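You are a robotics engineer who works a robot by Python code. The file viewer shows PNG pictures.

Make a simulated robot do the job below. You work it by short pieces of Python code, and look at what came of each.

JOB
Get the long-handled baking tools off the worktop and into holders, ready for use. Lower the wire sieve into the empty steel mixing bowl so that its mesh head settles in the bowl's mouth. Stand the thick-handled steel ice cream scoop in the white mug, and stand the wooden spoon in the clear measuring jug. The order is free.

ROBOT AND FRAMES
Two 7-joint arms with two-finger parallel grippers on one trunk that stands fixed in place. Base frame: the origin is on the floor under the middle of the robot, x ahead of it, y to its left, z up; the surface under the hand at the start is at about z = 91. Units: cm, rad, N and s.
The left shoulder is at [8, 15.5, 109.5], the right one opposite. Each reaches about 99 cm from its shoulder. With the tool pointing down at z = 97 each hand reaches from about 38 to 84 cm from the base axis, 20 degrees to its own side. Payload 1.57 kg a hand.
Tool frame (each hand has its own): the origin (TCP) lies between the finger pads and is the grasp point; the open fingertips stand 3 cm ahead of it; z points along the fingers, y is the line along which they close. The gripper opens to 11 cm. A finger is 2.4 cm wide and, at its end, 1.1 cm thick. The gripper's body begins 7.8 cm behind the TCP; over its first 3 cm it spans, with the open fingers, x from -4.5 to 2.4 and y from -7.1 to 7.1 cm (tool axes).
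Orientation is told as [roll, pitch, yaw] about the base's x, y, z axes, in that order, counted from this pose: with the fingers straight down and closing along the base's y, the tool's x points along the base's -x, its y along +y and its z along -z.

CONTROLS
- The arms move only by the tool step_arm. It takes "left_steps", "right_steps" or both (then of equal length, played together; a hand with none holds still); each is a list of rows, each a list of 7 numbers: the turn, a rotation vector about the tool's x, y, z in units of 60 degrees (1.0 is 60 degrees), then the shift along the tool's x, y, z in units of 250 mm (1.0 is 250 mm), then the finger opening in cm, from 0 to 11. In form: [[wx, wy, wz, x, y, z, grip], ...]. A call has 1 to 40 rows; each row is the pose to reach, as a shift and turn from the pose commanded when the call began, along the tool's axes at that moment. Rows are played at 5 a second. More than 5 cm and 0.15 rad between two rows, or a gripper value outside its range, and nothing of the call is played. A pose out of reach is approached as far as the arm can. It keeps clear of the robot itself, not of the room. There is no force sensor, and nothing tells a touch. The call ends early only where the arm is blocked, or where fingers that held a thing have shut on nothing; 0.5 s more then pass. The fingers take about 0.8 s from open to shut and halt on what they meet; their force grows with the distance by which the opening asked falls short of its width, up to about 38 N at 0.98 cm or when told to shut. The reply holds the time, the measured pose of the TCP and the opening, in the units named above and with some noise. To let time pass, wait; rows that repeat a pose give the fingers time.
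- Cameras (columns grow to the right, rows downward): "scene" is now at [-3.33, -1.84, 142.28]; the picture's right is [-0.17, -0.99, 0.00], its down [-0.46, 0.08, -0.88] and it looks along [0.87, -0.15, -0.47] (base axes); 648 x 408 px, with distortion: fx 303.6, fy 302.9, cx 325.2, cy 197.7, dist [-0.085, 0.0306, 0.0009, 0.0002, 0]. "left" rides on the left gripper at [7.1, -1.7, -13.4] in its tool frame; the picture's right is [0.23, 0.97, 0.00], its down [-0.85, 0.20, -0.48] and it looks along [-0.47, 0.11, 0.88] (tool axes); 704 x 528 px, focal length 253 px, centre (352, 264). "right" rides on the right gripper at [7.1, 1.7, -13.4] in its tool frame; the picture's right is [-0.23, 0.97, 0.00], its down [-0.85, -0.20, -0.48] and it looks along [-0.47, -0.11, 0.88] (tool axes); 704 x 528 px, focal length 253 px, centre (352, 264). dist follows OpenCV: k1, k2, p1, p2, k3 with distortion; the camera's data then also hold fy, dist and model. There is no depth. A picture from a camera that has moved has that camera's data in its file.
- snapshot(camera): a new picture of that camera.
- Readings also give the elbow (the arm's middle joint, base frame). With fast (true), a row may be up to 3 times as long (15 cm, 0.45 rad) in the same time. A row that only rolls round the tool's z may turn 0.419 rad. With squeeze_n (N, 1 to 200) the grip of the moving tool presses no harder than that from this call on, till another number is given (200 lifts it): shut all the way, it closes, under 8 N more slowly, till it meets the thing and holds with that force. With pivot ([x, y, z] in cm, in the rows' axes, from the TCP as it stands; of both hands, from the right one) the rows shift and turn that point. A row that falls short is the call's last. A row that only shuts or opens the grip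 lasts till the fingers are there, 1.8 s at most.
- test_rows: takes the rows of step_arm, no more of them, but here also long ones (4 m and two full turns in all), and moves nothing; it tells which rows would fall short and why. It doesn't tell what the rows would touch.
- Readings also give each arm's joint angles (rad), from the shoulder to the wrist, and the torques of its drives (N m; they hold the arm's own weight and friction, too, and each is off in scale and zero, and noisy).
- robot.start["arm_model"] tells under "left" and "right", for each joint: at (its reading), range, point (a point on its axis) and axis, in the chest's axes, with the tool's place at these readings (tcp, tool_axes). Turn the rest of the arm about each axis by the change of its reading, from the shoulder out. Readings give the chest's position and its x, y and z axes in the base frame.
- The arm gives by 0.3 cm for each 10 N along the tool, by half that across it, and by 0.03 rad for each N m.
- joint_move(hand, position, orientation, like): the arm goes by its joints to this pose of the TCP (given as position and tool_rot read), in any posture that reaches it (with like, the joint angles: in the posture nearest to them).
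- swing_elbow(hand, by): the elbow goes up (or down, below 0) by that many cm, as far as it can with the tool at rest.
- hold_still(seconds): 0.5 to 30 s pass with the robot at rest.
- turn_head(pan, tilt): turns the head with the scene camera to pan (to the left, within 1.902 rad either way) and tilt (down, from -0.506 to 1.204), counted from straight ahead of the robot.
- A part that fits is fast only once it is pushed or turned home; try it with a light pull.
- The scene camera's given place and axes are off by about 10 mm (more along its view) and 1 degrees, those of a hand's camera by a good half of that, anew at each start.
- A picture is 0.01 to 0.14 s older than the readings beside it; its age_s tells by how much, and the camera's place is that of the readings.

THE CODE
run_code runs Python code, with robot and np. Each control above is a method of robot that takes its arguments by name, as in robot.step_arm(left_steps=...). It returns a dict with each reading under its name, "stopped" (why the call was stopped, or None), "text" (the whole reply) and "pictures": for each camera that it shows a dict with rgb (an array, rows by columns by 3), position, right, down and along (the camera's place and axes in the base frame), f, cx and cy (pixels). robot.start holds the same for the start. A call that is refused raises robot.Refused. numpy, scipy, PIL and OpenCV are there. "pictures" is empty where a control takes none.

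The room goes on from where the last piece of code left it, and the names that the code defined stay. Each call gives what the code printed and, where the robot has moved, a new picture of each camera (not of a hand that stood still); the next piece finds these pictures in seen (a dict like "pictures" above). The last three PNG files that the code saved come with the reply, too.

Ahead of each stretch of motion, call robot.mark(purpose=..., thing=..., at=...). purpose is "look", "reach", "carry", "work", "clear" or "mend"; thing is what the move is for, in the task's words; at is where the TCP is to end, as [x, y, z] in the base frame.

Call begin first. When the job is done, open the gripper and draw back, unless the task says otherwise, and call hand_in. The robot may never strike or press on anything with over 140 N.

Request:
begin()

```text
The code runs in /workdir/runs/start0.
time_s: 0.0
left_position: [47.8, 18.58, 127.81]
left_tool_rot: [-0.001, 0.001, 0.0]
left_gripper_width: 10.99
left_joint angles: [-0.098, 0.023, -0.003, 1.557, -0.159, 1.576, 0.094]
left_joint torques: [-1.2, -9.41, -0.62, -7.43, 0.03, 0.0, 0.13]
left_elbow: [12.65, 21.2, 148.46]
right_position: [53.8, -35.06, 119.83]
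right_tool_rot: [0.001, 0.001, 0.0]
right_gripper_width: 11.02
right_joint angles: [0.274, 0.22, -0.026, 1.459, -0.148, 1.415, -0.279]
right_joint torques: [-3.04, -15.82, -0.01, -8.23, -0.18, 0.06, -0.15]
right_elbow: [19.75, -24.75, 146.01]
chest position: [8.39, -0.12, 109.48]
chest axes: [[1.0, 0.0004, -0.0027], [-0.0004, 1.0, 0.0003], [0.0027, -0.0003, 1.0]]
head pan, tilt: [-0.173, 0.487]
at 0 s; pictures: scene, right, left
```

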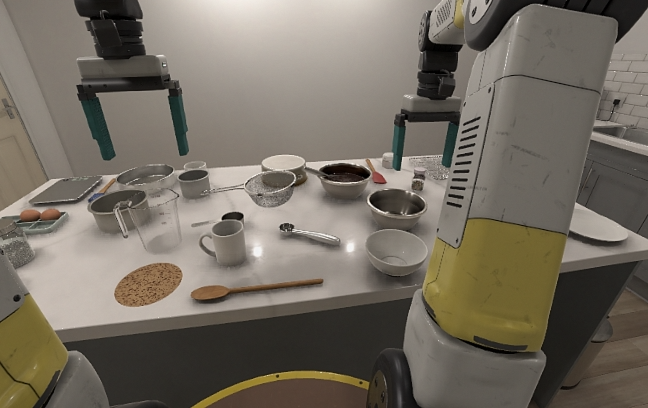

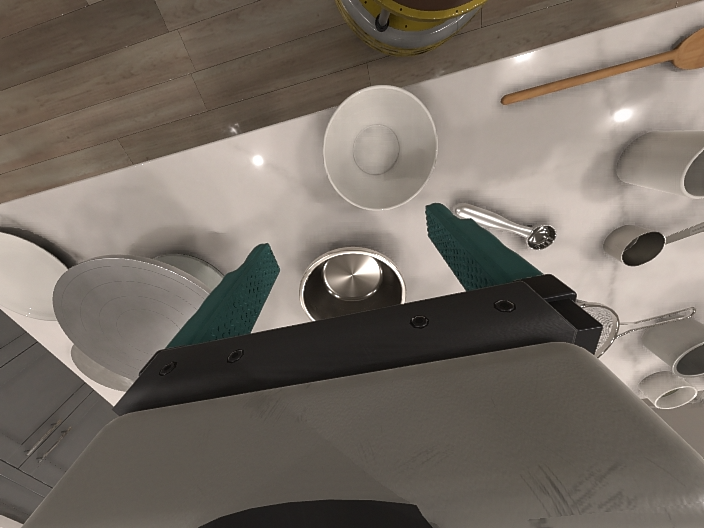

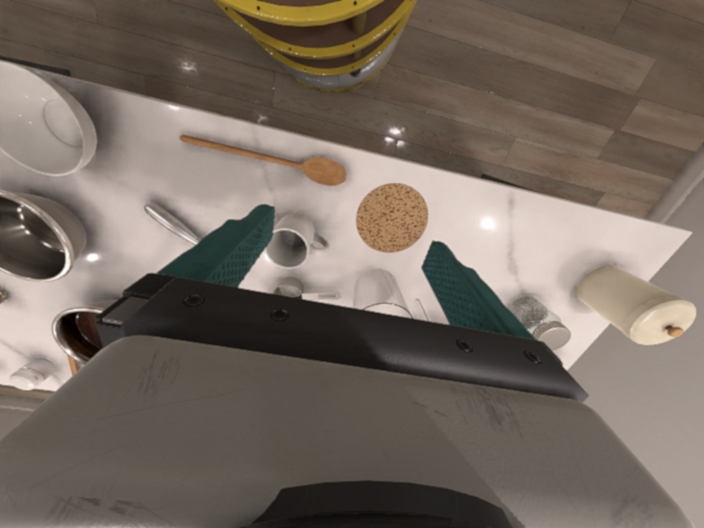

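```python
import numpy as np, cv2
from PIL import Image
s=robot.start
print(s.keys())
for k,p in s['pictures'].items():
    print(k,{a:(b if a!='rgb' else b.shape) for a,b in p.items()})
print(s['arm_model'])
print(s['text'])
P0=s['pictures']
def crop(p,box,sc,name):
    im=Image.fromarray(p['rgb']).crop(box)
    im=im.resize((int(im.width*sc),int(im.height*sc)),Image.BICUBIC); im.save(name)
crop(P0['scene'],(60,140,300,320),5,'a.png')
crop(P0['scene'],(220,140,460,320),5,'b.png')
```

```text
dict_keys(['stopped', 'text', 'time_s', 'left_position', 'left_tool_rot', 'left_gripper_width', 'left_joint angles', 'left_joint torques', 'left_elbow', 'right_position', 'right_tool_rot', 'right_gripper_width', 'right_joint angles', 'right_joint torques', 'right_elbow', 'chest position', 'chest axes', 'head pan, tilt', 'pictures', 'arm_model'])
scene {'position': array([ -3.33,  -1.84, 142.28]), 'right': array([-1.712e-01, -9.852e-01,  1.000e-04]), 'down': array([-0.4638,  0.0805, -0.8823]), 'along': array([ 0.8692, -0.1511, -0.4707]), 'f': 303.6, 'cx': 325.2, 'cy': 197.7, 'fy': 302.9, 'dist': array([-0.085 ,  0.0306,  0.0009,  0.0002,  0.    ]), 'model': 'radial', 'age_s': 0.107, 'rgb': (408, 648, 3)}
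right {'position': array([ 46.39, -33.35, 133.31]), 'right': array([0.2266, 0.9739, 0.0012]), 'down': array([ 0.8552, -0.1996,  0.4784]), 'along': array([ 0.4661, -0.1075, -0.8781]), 'f': 253.4, 'cx': 352.0, 'cy': 264.0, 'age_s': 0.092, 'rgb': (528, 704, 3)}
left {'position': array([ 40.84,  17.01, 141.22]), 'right': array([-0.2275,  0.9738,  0.0021]), 'down': array([0.8557, 0.1989, 0.4777]), 'along': array([ 0.4648,  0.1105, -0.8785]), 'f': 253.4, 'cx': 352.0, 'cy': 264.0, 'age_s': 0.085, 'rgb': (528, 704, 3)}
{'left': {'at': [-0.09687, 0.02356, -0.00279, 1.55614, -0.15935, 1.57533, 0.0946], 'range': [[-2.25147, 2.25147], [-1.46608, 2.05949], [-2.56563, 2.56563], [0.03491, 2.56563], [-2.86234, 2.86234], [-2.00713, 2.00713], [-3.00197, 3.00197]], 'point': [[-0.25, 13.14, -14.78], [-0.29, 15.53, 0.03], [-0.05, 17.39, 11.64], [4.36, 21.33, 38.73], [15.47, 20.9, 42.63], [39.01, 18.67, 42.84], [39.04, 18.67, 35.84]], 'axis': [[-0.0026, 0.1596, 0.9872], [0.0972, 0.9825, -0.1586], [-0.0208, -0.1573, -0.9873], [0.0944, 0.9828, -0.1586], [-0.9955, 0.0942, -0.0088], [0.0942, 0.9956, 0.0001], [-0.0043, 0.0003, 1.0]], 'slides': [False, False, False, False, False, False, False], 'tcp': [39.11, 18.66, 18.54], 'tool_axes': [[-1.0, -0.0003, -0.0043], [-0.0003, 1.0, -0.0003], [0.0043, -0.0003, -1.0]]}, 'right': {'at': [0.27332, 0.21956, -0.02618, 1.45962, -0.14853, 1.41511, -0.2796], 'range': [[-2.25147, 2.25147], [-1.46608, 2.05949], [-2.56563, 2.56563], [0.03491, 2.56563], [-2.86234, 2.86234], [-2.00713, 2.00713], [-3.00197, 3.00197]], 'point': [[-0.25, -13.08, -14.77], [-0.29, -15.47, 0.04], [2.15, -17.97, 11.27], [11.43, -24.79, 36.49], [22.4, -28.53, 38.58], [44.88, -34.97, 35.01], [44.91, -34.98, 28.01]], 'axis': [[0.0026, 0.159, -0.9873], [0.2695, 0.9506, 0.1538], [0.2071, -0.2132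, 0.9548], [0.294, 0.9444, 0.1471], [0.9503, -0.2723, -0.1508], [0.2756, 0.9613, 0.0008], [0.0043, -0.0004, -1.0]], 'slides': [False, False, False, False, False, False, False], 'tcp': [44.98, -34.98, 10.71], 'tool_axes': [[-1.0, -0.0004, -0.0043], [-0.0004, 1.0, -0.0005], [0.0043, -0.0004, -1.0]]}}
time_s: 0.0
left_position: [47.8, 18.58, 127.81]
left_tool_rot: [-0.001, 0.001, 0.0]
left_gripper_width: 10.99
left_joint angles: [-0.098, 0.023, -0.003, 1.557, -0.159, 1.576, 0.094]
left_joint torques: [-1.2, -9.41, -0.62, -7.43, 0.03, 0.0, 0.13]
left_elbow: [12.65, 21.2, 148.46]
right_position: [53.8, -35.06, 119.83]
right_tool_rot: [0.001, 0.001, 0.0]
right_gripper_width: 11.02
right_joint angles: [0.274, 0.22, -0.026, 1.459, -0.148, 1.415, -0.279]
right_joint torques: [-3.04, -15.82, -0.01, -8.23, -0.18, 0.06, -0.15]
right_elbow: [19.75, -24.75, 146.01]
chest position: [8.39, -0.12, 109.48]
chest axes: [[1.0, 0.0004, -0.0027], [-0.0004, 1.0, 0.0003], [0.0027, -0.0003, 1.0]]
head pan, tilt: [-0.173, 0.487]
at 0 s; pictures: a.png, b.png
```

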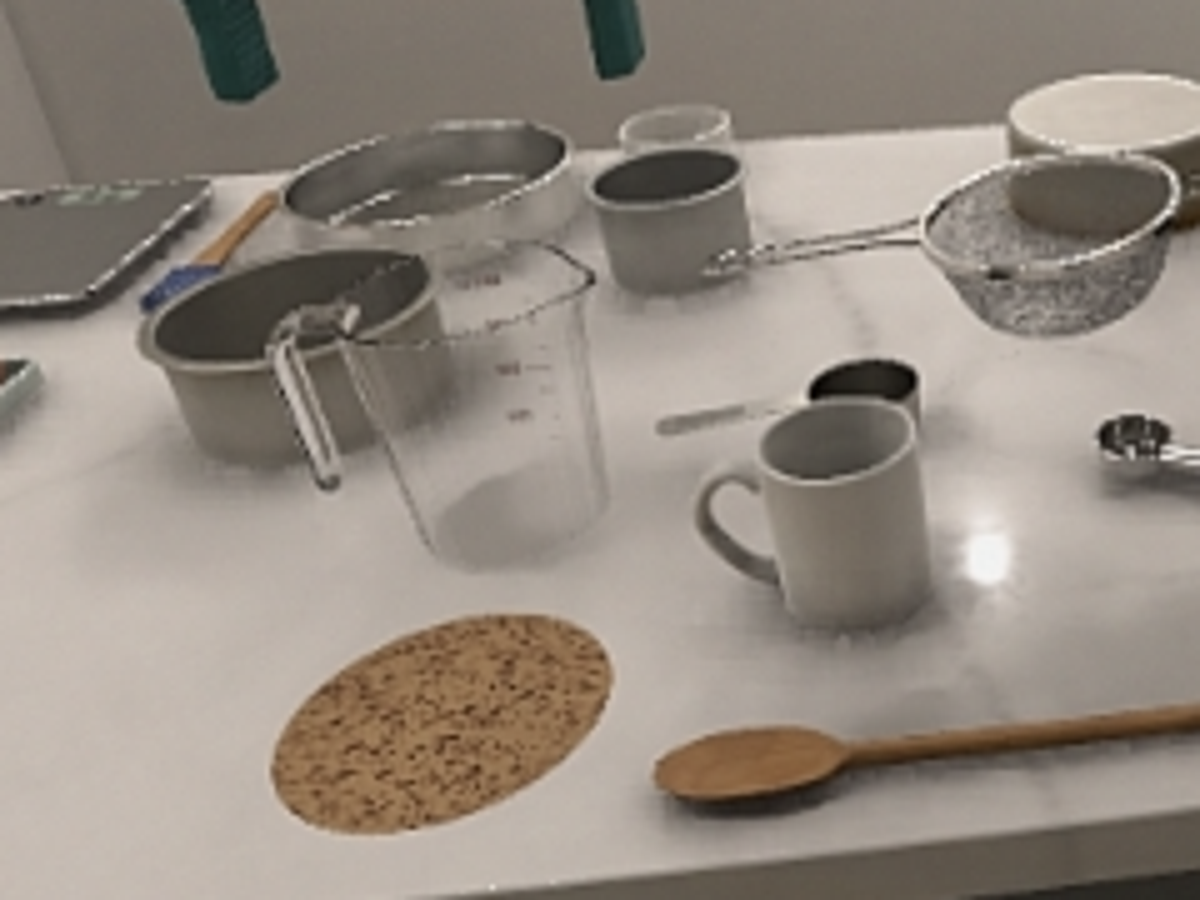

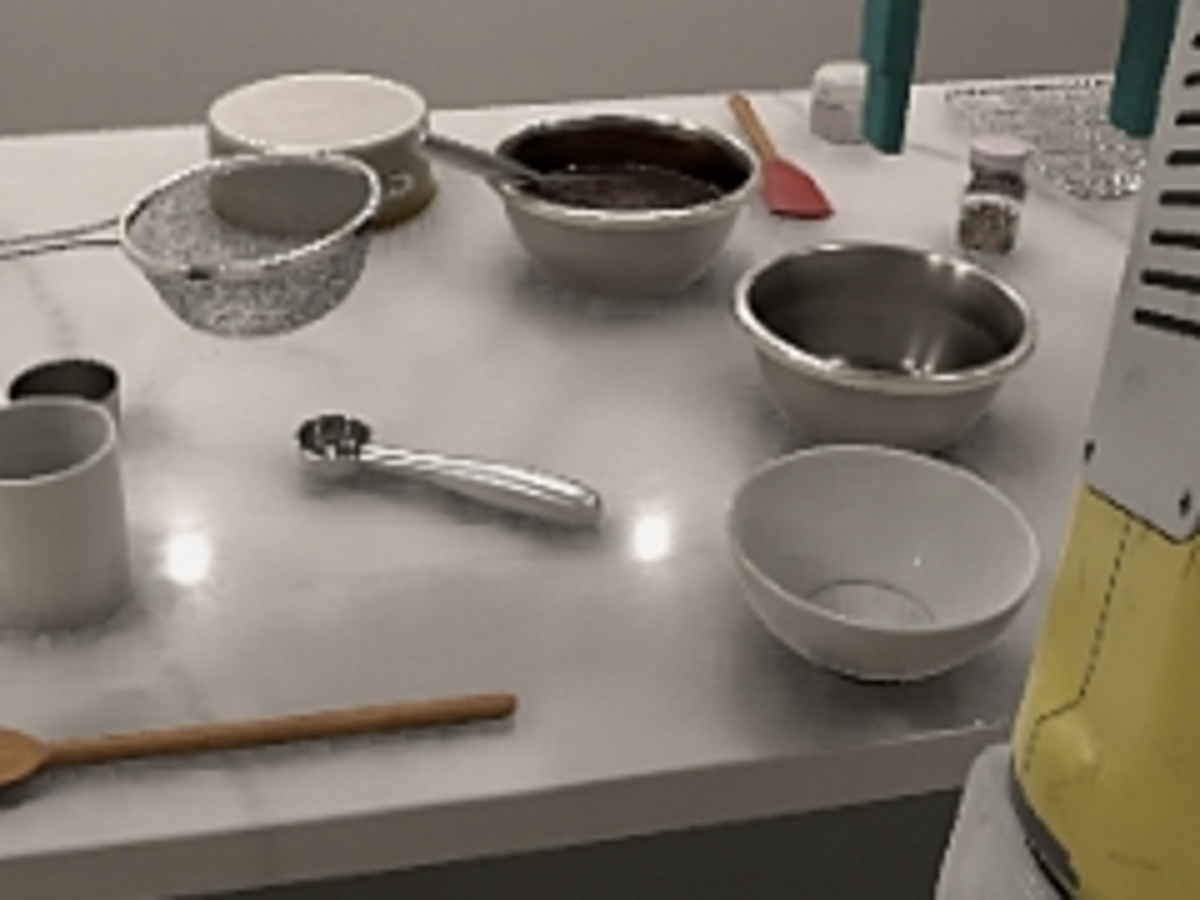

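```python
crop(P0['right'],(424,0,704,210),4,'a.png')
crop(P0['right'],(424,190,704,420),4,'b.png')
crop(P0['left'],(130,110,450,350),4,'c.png')
```

```text
at 0 s; pictures: a.png, b.png, c.png
```

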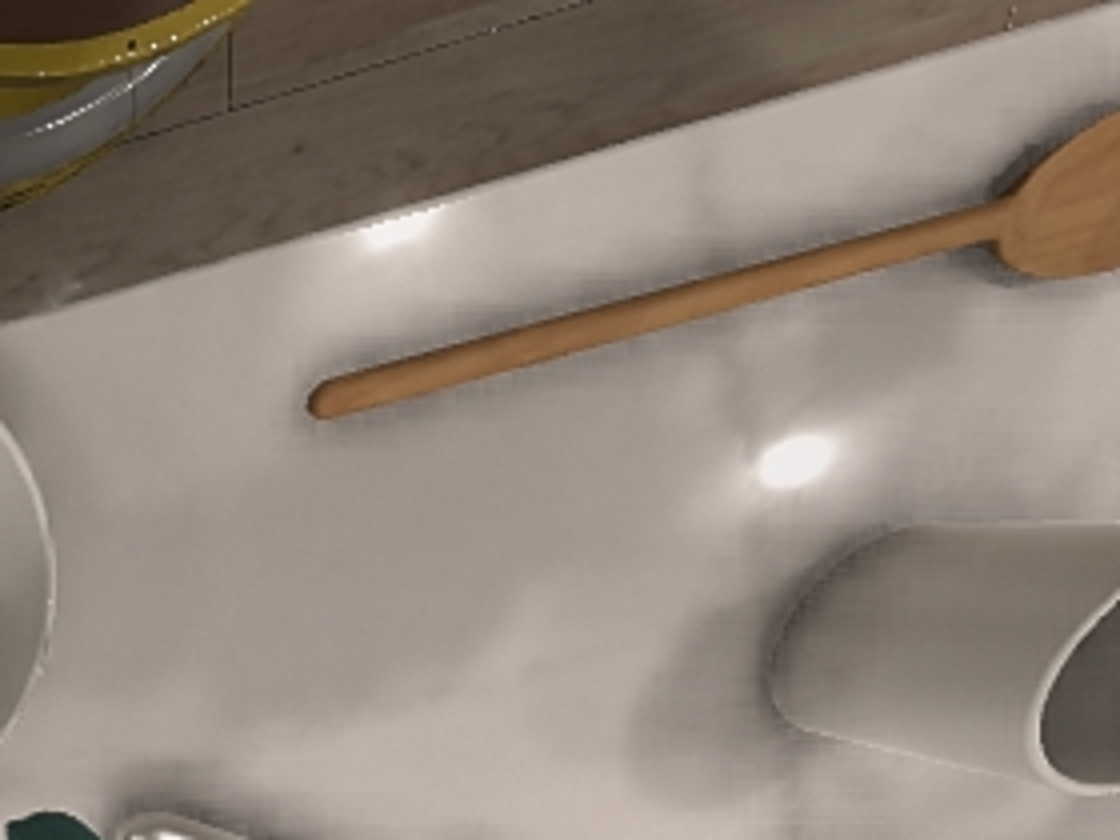

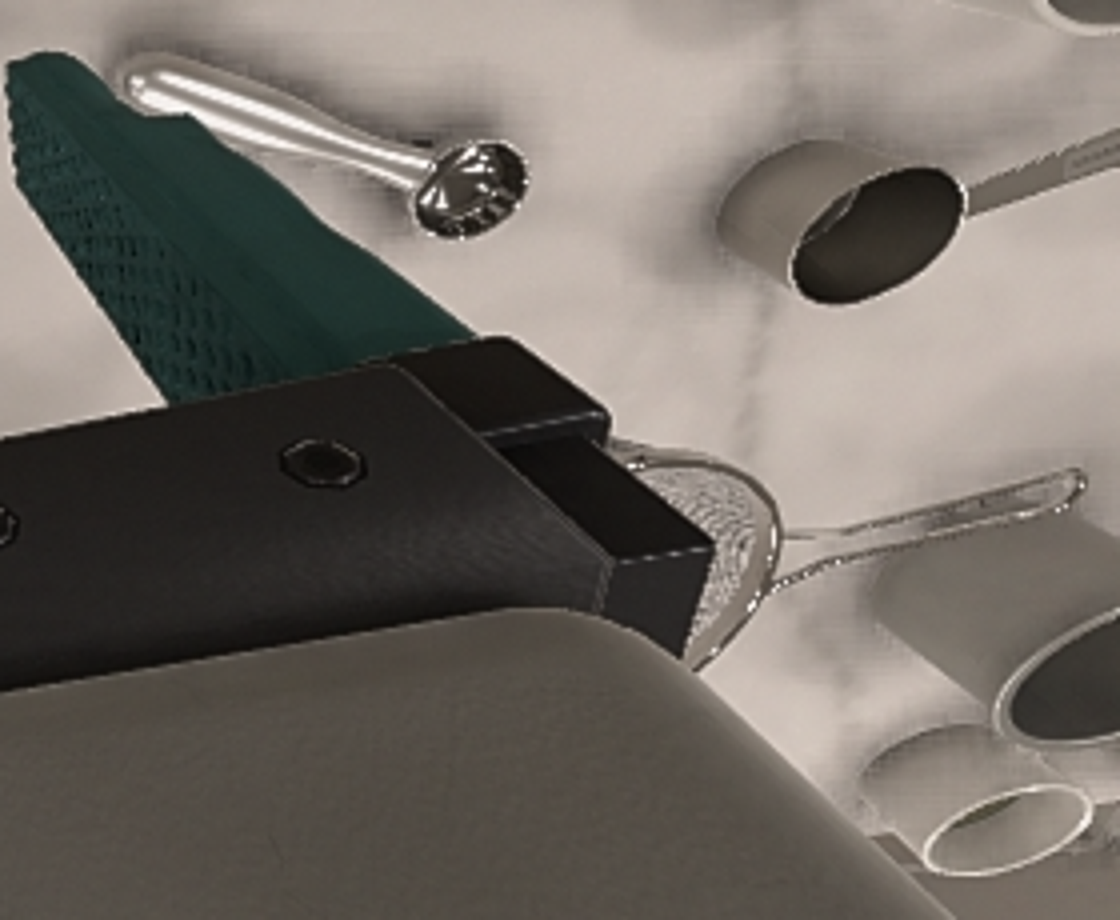

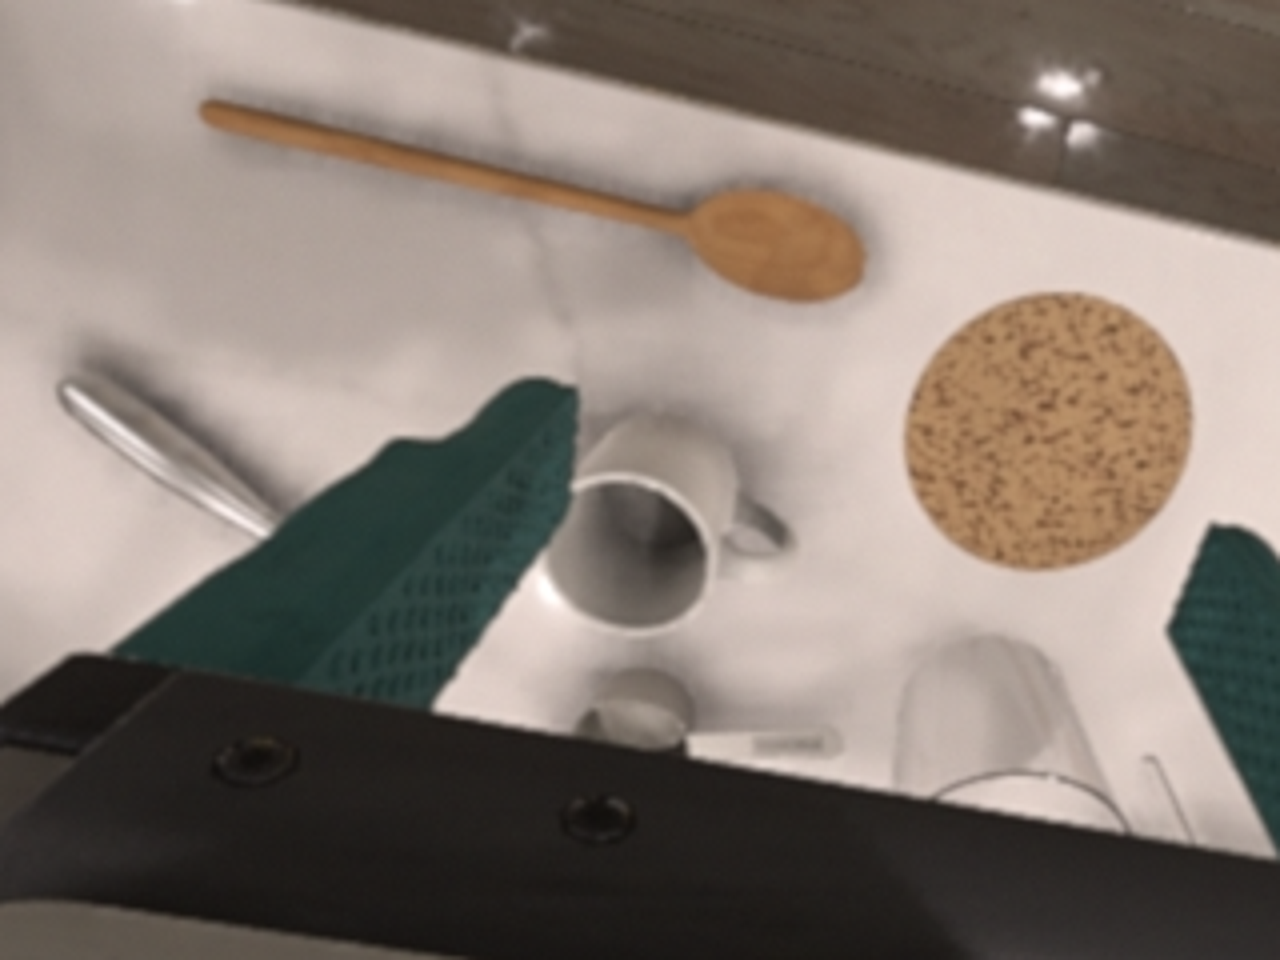

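```python
from scipy.spatial.transform import Rotation as Rot
from scipy.optimize import least_squares
np.set_printoptions(precision=2,suppress=True,linewidth=150)
def camR(p): 
    M=np.array([p['right'],p['down'],p['along']]).T
    u,_,v=np.linalg.svd(M); return u@v
def ray(p,uv):
    f=p['f'];fy=p.get('fy',f)
    if 'dist' in p:
        K=np.array([[f,0,p['cx']],[0,fy,p['cy']],[0,0,1]])
        x,y=cv2.undistortPointsIter(np.array([[uv]],float),K,np.array(p['dist']),None,None,(3,50,1e-9))[0,0]
    else: x,y=(uv[0]-p['cx'])/f,(uv[1]-p['cy'])/fy
    d=camR(p)@np.array([x,y,1]); return np.array(p['position'],float),d/np.linalg.norm(d)
def proj(p,X):
    X=np.atleast_2d(X); c=(X-p['position'])@camR(p)
    x=c[:,0]/c[:,2];y=c[:,1]/c[:,2]
    if 'dist' in p:
        k1,k2,p1,p2,k3=p['dist'];r2=x*x+y*y;g=1+k1*r2+k2*r2**2+k3*r2**3
        x,y=x*g+2*p1*x*y+p2*(r2+2*x*x),y*g+p1*(r2+2*y*y)+2*p2*x*y
    return np.c_[x*p['f']+p['cx'],y*p.get('fy',p['f'])+p['cy']]
def onz(p,uv,z):
    o,d=ray(p,uv);return o+d*(z-o[2])/d[2]
def tri(obs):
    A=np.zeros((3,3));b=np.zeros(3)
    for p,uv in obs:
        o,d=ray(p,uv);M=np.eye(3)-np.outer(d,d);A+=M;b+=M@o
    X=np.linalg.solve(A,b)
    return X,[np.round(proj(p,X)[0]-uv,1) for p,uv in obs]
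S,Rr,L=P0['scene'],P0['right'],P0['left']
sa=lambda x,y:(60+x/5,140+y/5); sb=lambda x,y:(220+x/5,140+y/5)
ra=lambda x,y:(424+x/4,y/4); rb=lambda x,y:(424+x/4,190+y/4); lc=lambda x,y:(130+x/4,110+y/4)
pts={'spoon end':[(S,sb(515,704)),(Rr,ra(309,403)),(L,lc(201,111))],
'spoon neck':[(S,sa(845,753)),(Rr,ra(1005,220)),(L,lc(692,226))],
'spoon tip':[(S,sa(654,775)),(L,lc(865,265))],
'scoop end':[(S,sb(603,510)),(Rr,rb(113,75)),(L,lc(60,382))],
'scoop head':[(S,sb(334,435)),(Rr,rb(470,189))],
'sieve end':[(S,sa(703,268)),(Rr,rb(1086,485))],
'sieve neck':[(S,sa(920,231)),(Rr,rb(778,563))],
'mug top':[(S,sa(837,440)),(L,lc(627,553))],
'cork':[(S,sa(442,723)),(L,lc(1049,431))],
'cup top':[(S,sa(864,383)),(Rr,rb(878,235))],
'glass top':[(S,sa(675,125)),(Rr,rb(1008,830))],
}
for k,v in pts.items(): print(k,*tri(v))
for k in ['cork','spoon end','scoop end']:
    print(k,[onz(p,uv,91.5) for p,uv in pts[k]])
```

```text
spoon end [ 48.91 -11.45  91.53] [array([4.4, 1.1]), array([6.7, 4.8]), array([ 2. , -2.5])]
spoon neck [48.72 10.15 91.86] [array([3.9, 1.8]), array([7.6, 4.2]), array([ 2. , -2.2])]
spoon tip [48.61 18.5  92.85] [array([ 3. , -1.3]), array([ 3.5, -0.8])]
scoop end [ 62.9  -18.83  91.79] [array([4.1, 0.6]), array([5.8, 3.9]), array([ 3., -2.])]
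scoop head [71.27 -4.02 92.33] [array([2.1, 2.4]), array([5.3, 2.9])]
sieve end [91.92 23.97 95.55] [array([0.7, 1.6]), array([3.9, 2.3])]
sieve neck [92.31  9.35 96.89] [array([0.8, 1.5]), array([3.3, 2.5])]
mug top [ 61.15  10.75 101.46] [array([ 1.6, -1.1]), array([ 2.6, -0.9])]
cork [54.46 29.46 91.85] [array([ 3.7, -1.1]), array([ 4. , -0.7])]
cup top [76.2  11.75 94.5 ] [array([1.6, 2.5]), array([6. , 3.1])]
glass top [123.17  32.36  94.17] [array([0.5, 1.3]), array([2.7, 2.3])]
cork [array([54.61, 30.45, 91.5 ]), array([54.87, 28.8 , 91.5 ])]
spoon end [array([ 49.47, -10.49,  91.5 ]), array([ 48.11, -12.38,  91.5 ]), array([ 49.41, -11.84,  91.5 ])]
scoop end [array([ 63.76, -17.87,  91.5 ]), array([ 62.12, -19.67,  91.5 ]), array([ 63.58, -19.68,  91.5 ])]
at 0 s; pictures: none, as the robot has not moved
```

```python
def avg(cam,n=6):
    ps=[robot.snapshot(camera=cam)['pictures'][cam] for _ in range(n)]
    p=dict(ps[-1]); p['rgb']=np.mean([q['rgb'].astype(float) for q in ps],0).round().astype(np.uint8)
    for k in ['position','right','down','along']: p[k]=np.mean([q[k] for q in ps],0)
    return p
r=robot.snapshot(camera='left'); print(r.keys()); print(r['text'])
S,Rr,L=avg('scene'),avg('right'),avg('left')
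for p in (S,Rr,L): print(p['position'],p['right']*100,p['down']*100,p['along']*100)
def multi(items,name,cols=2):
    ims=[]
    for p,box,sc in items:
        im=Image.fromarray(p['rgb']).crop(box); ims.append(im.resize((int(im.width*sc),int(im.height*sc)),Image.BICUBIC))
    w=max(i.width for i in ims);h=max(i.height for i in ims)
    o=Image.new('RGB',(w*cols,h*((len(ims)+cols-1)//cols)))
    for i,im in enumerate(ims): o.paste(im,((i%cols)*w,(i//cols)*h))
    o.save(name)
multi([(S,(70,50,200,170),5),(S,(370,70,500,190),5)],'a.png')
multi([(Rr,(200,220,300,320),6),(Rr,(400,190,500,290),6),(L,(200,190,300,290),6),(L,(400,220,500,320),6)],'b.png')
crop(S,(190,155,310,220),10,'c.png')
```

```text
dict_keys(['stopped', 'text', 'taken', 'pictures'])
taken
[ -3.33  -1.84 142.28] [-17.12 -98.52   0.01] [-46.38   8.05 -88.23] [ 86.92 -15.11 -47.07]
[ 46.39 -33.35 133.31] [22.66 97.39  0.12] [ 85.52 -19.96  47.84] [ 46.61 -10.75 -87.81]
[ 40.84  17.01 141.22] [-22.75  97.38   0.21] [85.57 19.89 47.77] [ 46.48  11.05 -87.85]
at 0 s; pictures: a.png, b.png, c.png
```

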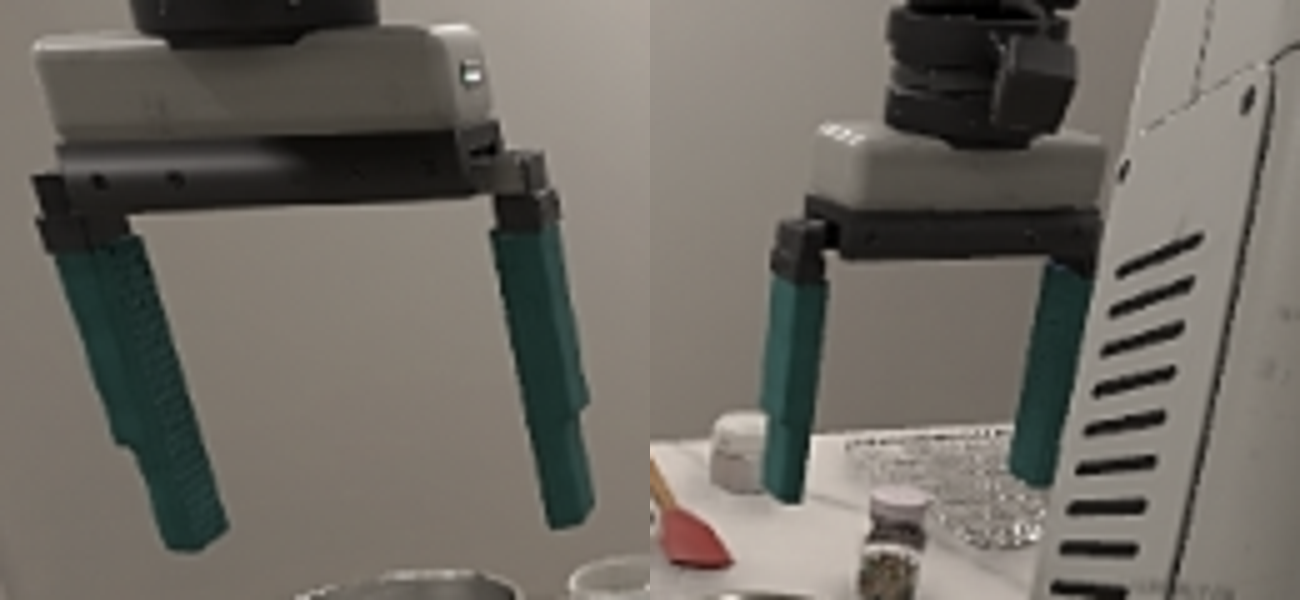

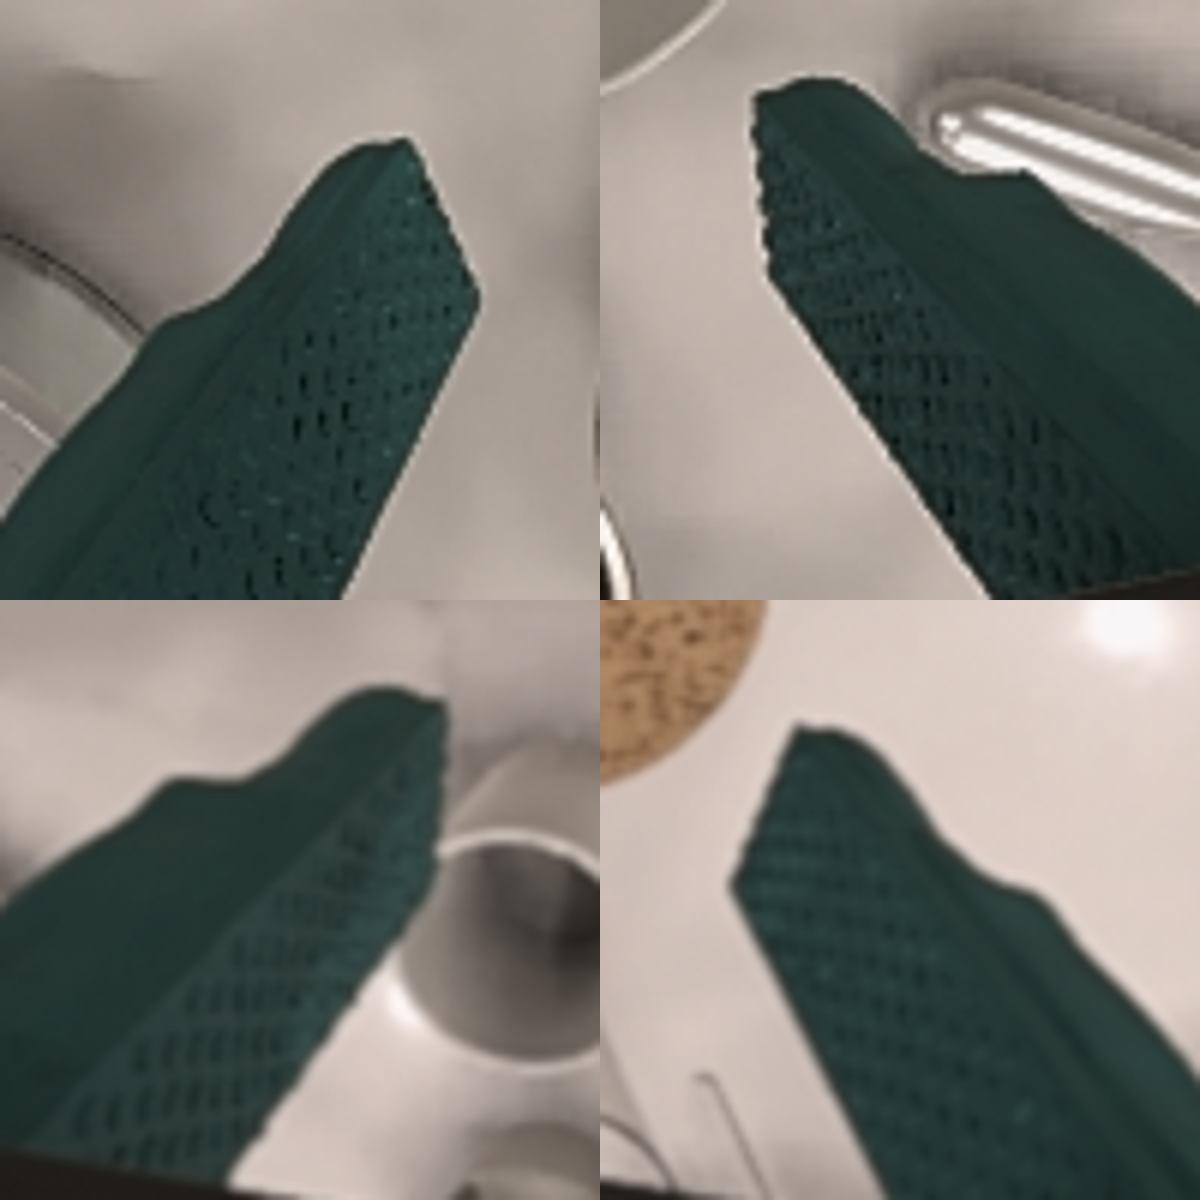

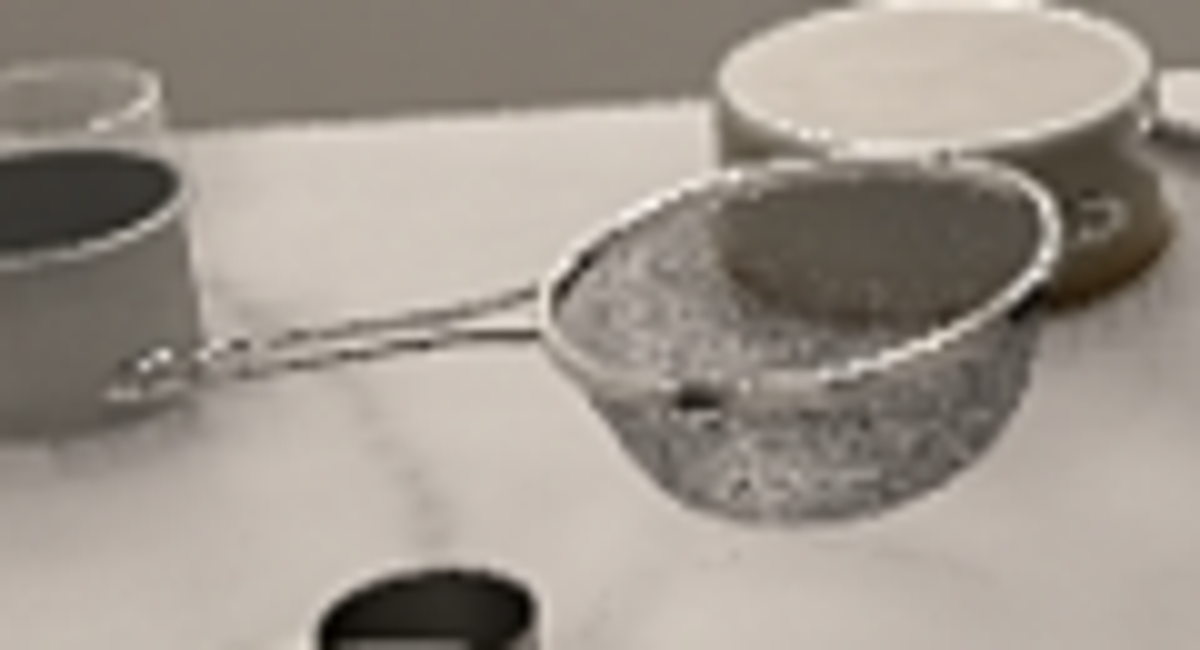

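```python
R0=np.diag([-1.,1,-1])
def toolR(rpy): return Rot.from_euler('xyz',rpy).as_matrix()@R0
def toRPY(R): return Rot.from_matrix(R@R0).as_euler('xyz')
S['cam']='scene';Rr['cam']='right';L['cam']='left'
CAL={c:np.zeros(6) for c in ('scene','left','right')}
def cor(p,cal=None):
    e=(cal or CAL)[p['cam']];R=camR(p);q=dict(p)
    q['position']=p['position']+R@e[3:];R2=R@Rot.from_rotvec(np.radians(e[:3])).as_matrix()
    q['right'],q['down'],q['along']=R2.T;return q
def toolpt(h,v): return np.array(s[h+'_position'])+toolR(s[h+'_tool_rot'])@np.array(v)
for h,p in(('left',L),('right',Rr)):
    print(toolR(s[h+'_tool_rot']).T@(p['position']-s[h+'_position']))
def fing(w,zt,g):
  return [(S,toolpt('left',[w,g,zt]),(70+200/5,50+552/5)),(S,toolpt('left',[-w,g,zt]),(70+230/5,50+528/5)),(S,toolpt('left',[w,-g,zt]),(70+550/5,50+529/5)),
  (S,toolpt('right',[w,g,zt]),(370+153/5,70+503/5)),(S,toolpt('right',[-w,-g,zt]),(370+358/5,70+470/5)),(S,toolpt('right',[w,-g,zt]),(370+377/5,70+487/5)),
  (Rr,toolpt('right',[w,-g,zt]),(200+408/6,220+138/6)),(Rr,toolpt('right',[-w,-g,zt]),(200+480/6,220+297/6)),(Rr,toolpt('right',[w,g,zt]),(400+152/6,190+95/6)),(Rr,toolpt('right',[-w,g,zt]),(400+168/6,190+272/6)),
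  (L,toolpt('left',[w,-g,zt]),(200+448/6,190+103/6)),(L,toolpt('left',[-w,-g,zt]),(200+437/6,190+278/6)),(L,toolpt('left',[w,g,zt]),(400+197/6,220+123/6)),(L,toolpt('left',[-w,g,zt]),(400+129/6,220+285/6))]
for p,X,uv in fing(1.2,3,5.5): print(p['cam'],proj(p,X)[0]-uv)
```

```text
[  6.97  -1.58 -13.4 ]
[  7.42   1.72 -13.47]
scene [6.28 2.87]
scene [6.34 2.55]
scene [4.97 2.56]
scene [7.13 0.55]
scene [6.54 0.17]
scene [8.33 0.74]
right [5.35 5.09]
right [5.08 6.5 ]
right [2.64 8.4 ]
right [ 2.89 10.75]
left [-1.41  0.65]
left [-2.41  4.28]
left [-2.34  2.1 ]
left [-2.91  3.74]
at 0 s; pictures: none, as the robot has not moved
```

```python
pts={'spoon end':[(S,sb(515,704)),(Rr,ra(309,403)),(L,lc(201,111))],
'spoon neck':[(S,sa(845,753)),(Rr,ra(1005,220)),(L,lc(692,226))],
'spoon tip':[(S,sa(654,775)),(L,lc(865,265))],
'scoop end':[(S,sb(603,510)),(Rr,rb(113,75)),(L,lc(60,382))],
'scoop head':[(S,sb(334,435)),(Rr,rb(470,189))],
'sieve end':[(S,sa(703,268)),(Rr,rb(1086,485))],
'sieve neck':[(S,sa(920,231)),(Rr,rb(778,563))],
'mug top':[(S,sa(837,440)),(L,lc(627,553))],
'cork':[(S,sa(448,716)),(L,lc(1049,428))],
'cup top':[(S,sa(864,383)),(Rr,rb(878,235))],
'glass top':[(S,sa(675,125)),(Rr,rb(1008,830))],
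}
names=list(pts)
def res(x):
    cal={c:x[6*i:6*i+6] for i,c in enumerate(('scene','left','right'))}
    r=[cal['scene']/np.array([.7,.7,.7,.6,.6,1.0]),cal['left']/np.array([.45,.45,.45,.35,.35,.5]),cal['right']/np.array([.45,.45,.45,.35,.35,.5])]
    w,zt,g=x[18:21];r.append([(w-1.15)/.1,(zt-3)/.1,(g-5.5)/.05])
    for p,X,uv in fing(w,zt,g): r.append((proj(cor(p,cal),X)[0]-uv)/.7)
    for i,k in enumerate(names):
        X=x[21+3*i:24+3*i]
        for p,uv in pts[k]: r.append((proj(cor(p,cal),X)[0]-uv)/.8)
    return np.concatenate(r)
x0=np.r_[np.zeros(18),1.2,3,5.5,np.concatenate([tri(pts[k])[0] for k in names])]
o=least_squares(res,x0);x=o.x
print(o.cost,x[:18].reshape(3,6),x[18:21])
CAL={c:x[6*i:6*i+6] for i,c in enumerate(('scene','left','right'))}
for k,v in pts.items(): print(k,*tri([(cor(p),uv) for p,uv in v]))
crop(Rr,(280,220,430,340),8,'a.png')
crop(S,(355,175,440,240),12,'b.png')
crop(L,(0,170,120,300),8,'c.png')
```

```text
11.999646826409387 [[ 0.43  0.93 -0.14  0.26  0.73 -0.45]
 [ 0.3   0.09  0.49 -0.2   0.28  0.04]
 [-0.16 -0.14  0.67  0.31  0.47  0.34]] [1.09 3.   5.52]
spoon end [ 49.19 -11.94  91.19] [array([ 0.1, -0.1]), array([0. , 0.4]), array([ 0.1, -0.3])]
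spoon neck [49.25  9.77 91.44] [array([-0.1,  0.1]), array([ 0.1, -0.4]), array([-0.2,  0.3])]
spoon tip [49.07 18.02 91.59] [array([ 0.4, -0.1]), array([ 0.4, -0.1])]
scoop end [ 63.12 -19.52  91.57] [array([0.2, 0. ]), array([0.4, 0.5]), array([ 0.2, -0.3])]
scoop head [71.41 -5.17 92.78] [array([0.1, 0.1]), array([0.3, 0.2])]
sieve end [92.15 22.35 95.95] [array([-0.2, -0.3]), array([-0.9, -0.5])]
sieve neck [92.02  7.7  97.54] [array([-0.1, -0.2]), array([-0.5, -0.4])]
mug top [ 62.05  10.   100.18] [array([-0.,  0.]), array([-0.1,  0. ])]
cork [54.9  28.82 91.14] [array([-0.,  0.]), array([-0.,  0.])]
cup top [76.57 10.47 94.8 ] [array([0.1, 0.2]), array([0.6, 0.3])]
glass top [122.55  30.    94.96] [array([-0. , -0.1]), array([-0.2, -0.2])]
at 0 s; pictures: a.png, b.png, c.png
```

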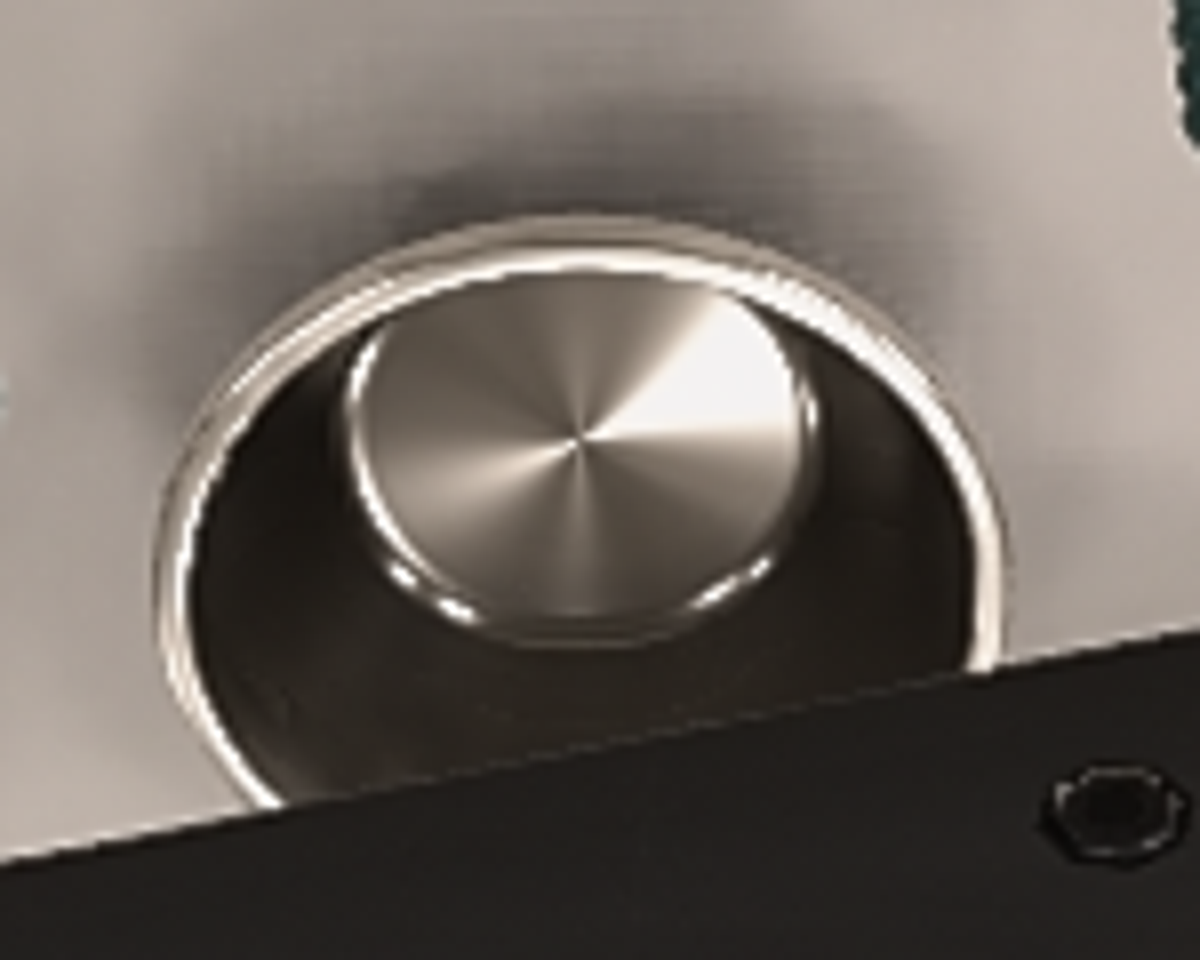

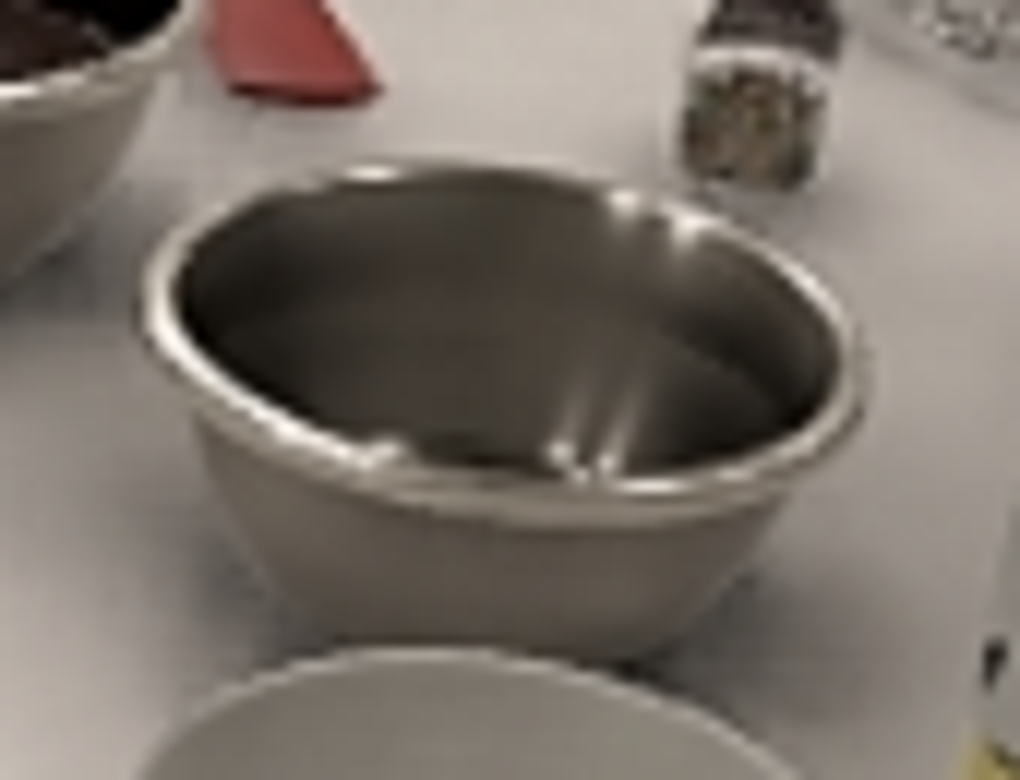

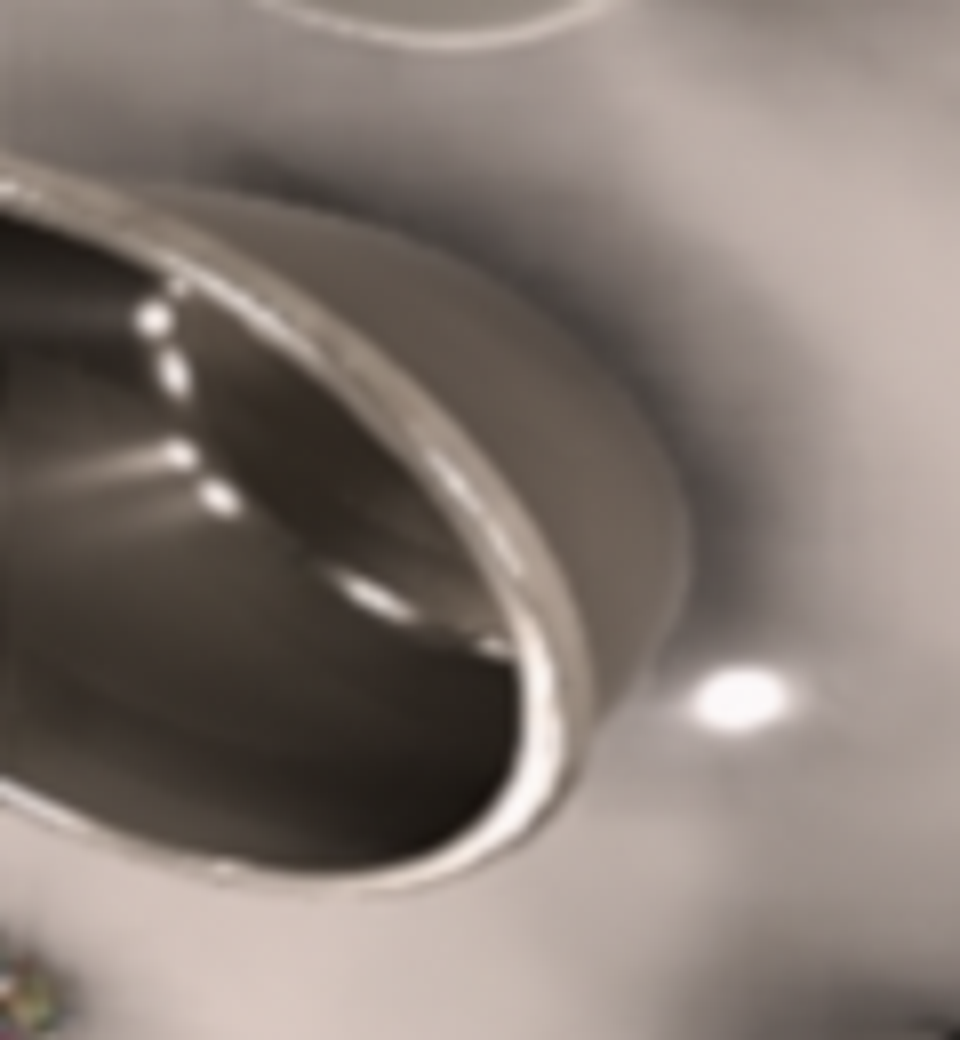

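```python
Sc,Rc,Lc=cor(S),cor(Rr),cor(L)
def circ(c,r,tilt=(0,0),n=360):
    t=np.linspace(0,2*np.pi,n);return np.array(c)+Rot.from_rotvec([tilt[0],tilt[1],0]).apply(np.c_[r*np.cos(t),r*np.sin(t),0*t])
def pdist(uv,U):
    a=U[:-1];d=U[1:]-a;t=np.clip(((uv-a)*d).sum(1)/(d*d).sum(1),0,1);e=uv-(a+t[:,None]*d);n=np.linalg.norm(e,axis=1);i=n.argmin()
    return n[i]*np.sign(d[i,0]*e[i,1]-d[i,1]*e[i,0])
def fitc(obs,x0,tilt=False):
    def f(x):
        C=circ(x[:3],x[3],x[4:6] if tilt else (0,0));r=[]
        for p,uvs in obs:
            U=proj(p,C);r+=[pdist(np.array(uv),U) for uv in uvs]
        return np.array(r)
    o=least_squares(f,list(x0)+([0,0] if tilt and len(x0)==4 else []),x_scale=[1,1,1,1,.1,.1][:6 if tilt else 4]);return o.x,np.sqrt(np.mean(o.fun**2))
def cv(off,sc,l): return [(off[0]+x/sc,off[1]+y/sc) for x,y in l]
bowl_obs=[(Rc,cv((280,220),8,[(170,600),(205,460),(330,320),(590,255),(790,300),(940,435),(990,600),(240,770)])),
(Sc,cv((355,175),12,[(158,300),(230,205),(430,166),(650,205),(800,280),(850,380),(770,475),(620,500),(400,478),(240,405)])),
(Lc,cv((0,170),8,[(10,185),(200,260),(400,410),(540,610),(555,740),(480,850),(330,885),(60,815)]))]
print('bowl',fitc(bowl_obs,[70,-38,98,8]), onz(Rc,(280+580/8,220+440/8),91))
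sv_obs=[(Sc,cv((190,155),10,[(547,305),(600,235),(720,182),(870,162),(1000,180),(1052,240),(1000,302),(900,355),(750,387),(620,380)])),(Rc,cv((424,190),4,[(640,464),(700,462),(755,490),(772,540),(757,598),(700,660)]))]
print('sieve',fitc(sv_obs,[91,0,98,8],True))
mug_obs=[(Sc,cv((60,140),5,[(759,450),(790,412),(850,398),(905,412),(914,435),(880,470),(820,483),(775,474)])),(Lc,cv((130,110),4,[(620,474),(690,505),(712,560),(690,612),(635,633),(570,608)])),(Rc,cv((424,0),4,[(1115,597),(1060,660),(1033,730),(1050,775),(1100,791)]))]
print('mug',fitc(mug_obs,[62,10,100,4]))
print('white bowl',fitc([(Sc,cv((220,140),5,[(728,520),(770,465),(860,446),(970,478),(1037,560),(990,615),(900,627),(780,592)])),(Rc,[(323.5,150),(381,85.5),(437.5,145),(380,210)])],[52,-32,98,8]))
crop(S,(105,175,195,260),12,'a.png')
crop(L,(340,255,440,330),10,'b.png')
crop(Rr,(570,285,704,370),9,'c.png')
```

```text
bowl (array([ 72.39, -39.15,  97.66,   8.8 ]), np.float64(0.42129065194667137)) [ 71.96 -38.97  91.  ]
sieve (array([92.27, -1.14, 98.39,  8.64, -0.1 , -0.02]), np.float64(0.30049160056328844))
mug (array([ 62.2 ,   9.99, 100.18,   3.86]), np.float64(0.18515650606373713))
white bowl (array([ 51.17, -30.27,  97.55,   7.36]), np.float64(0.2821780220949326))
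at 0 s; pictures: a.png, b.png, c.png
```

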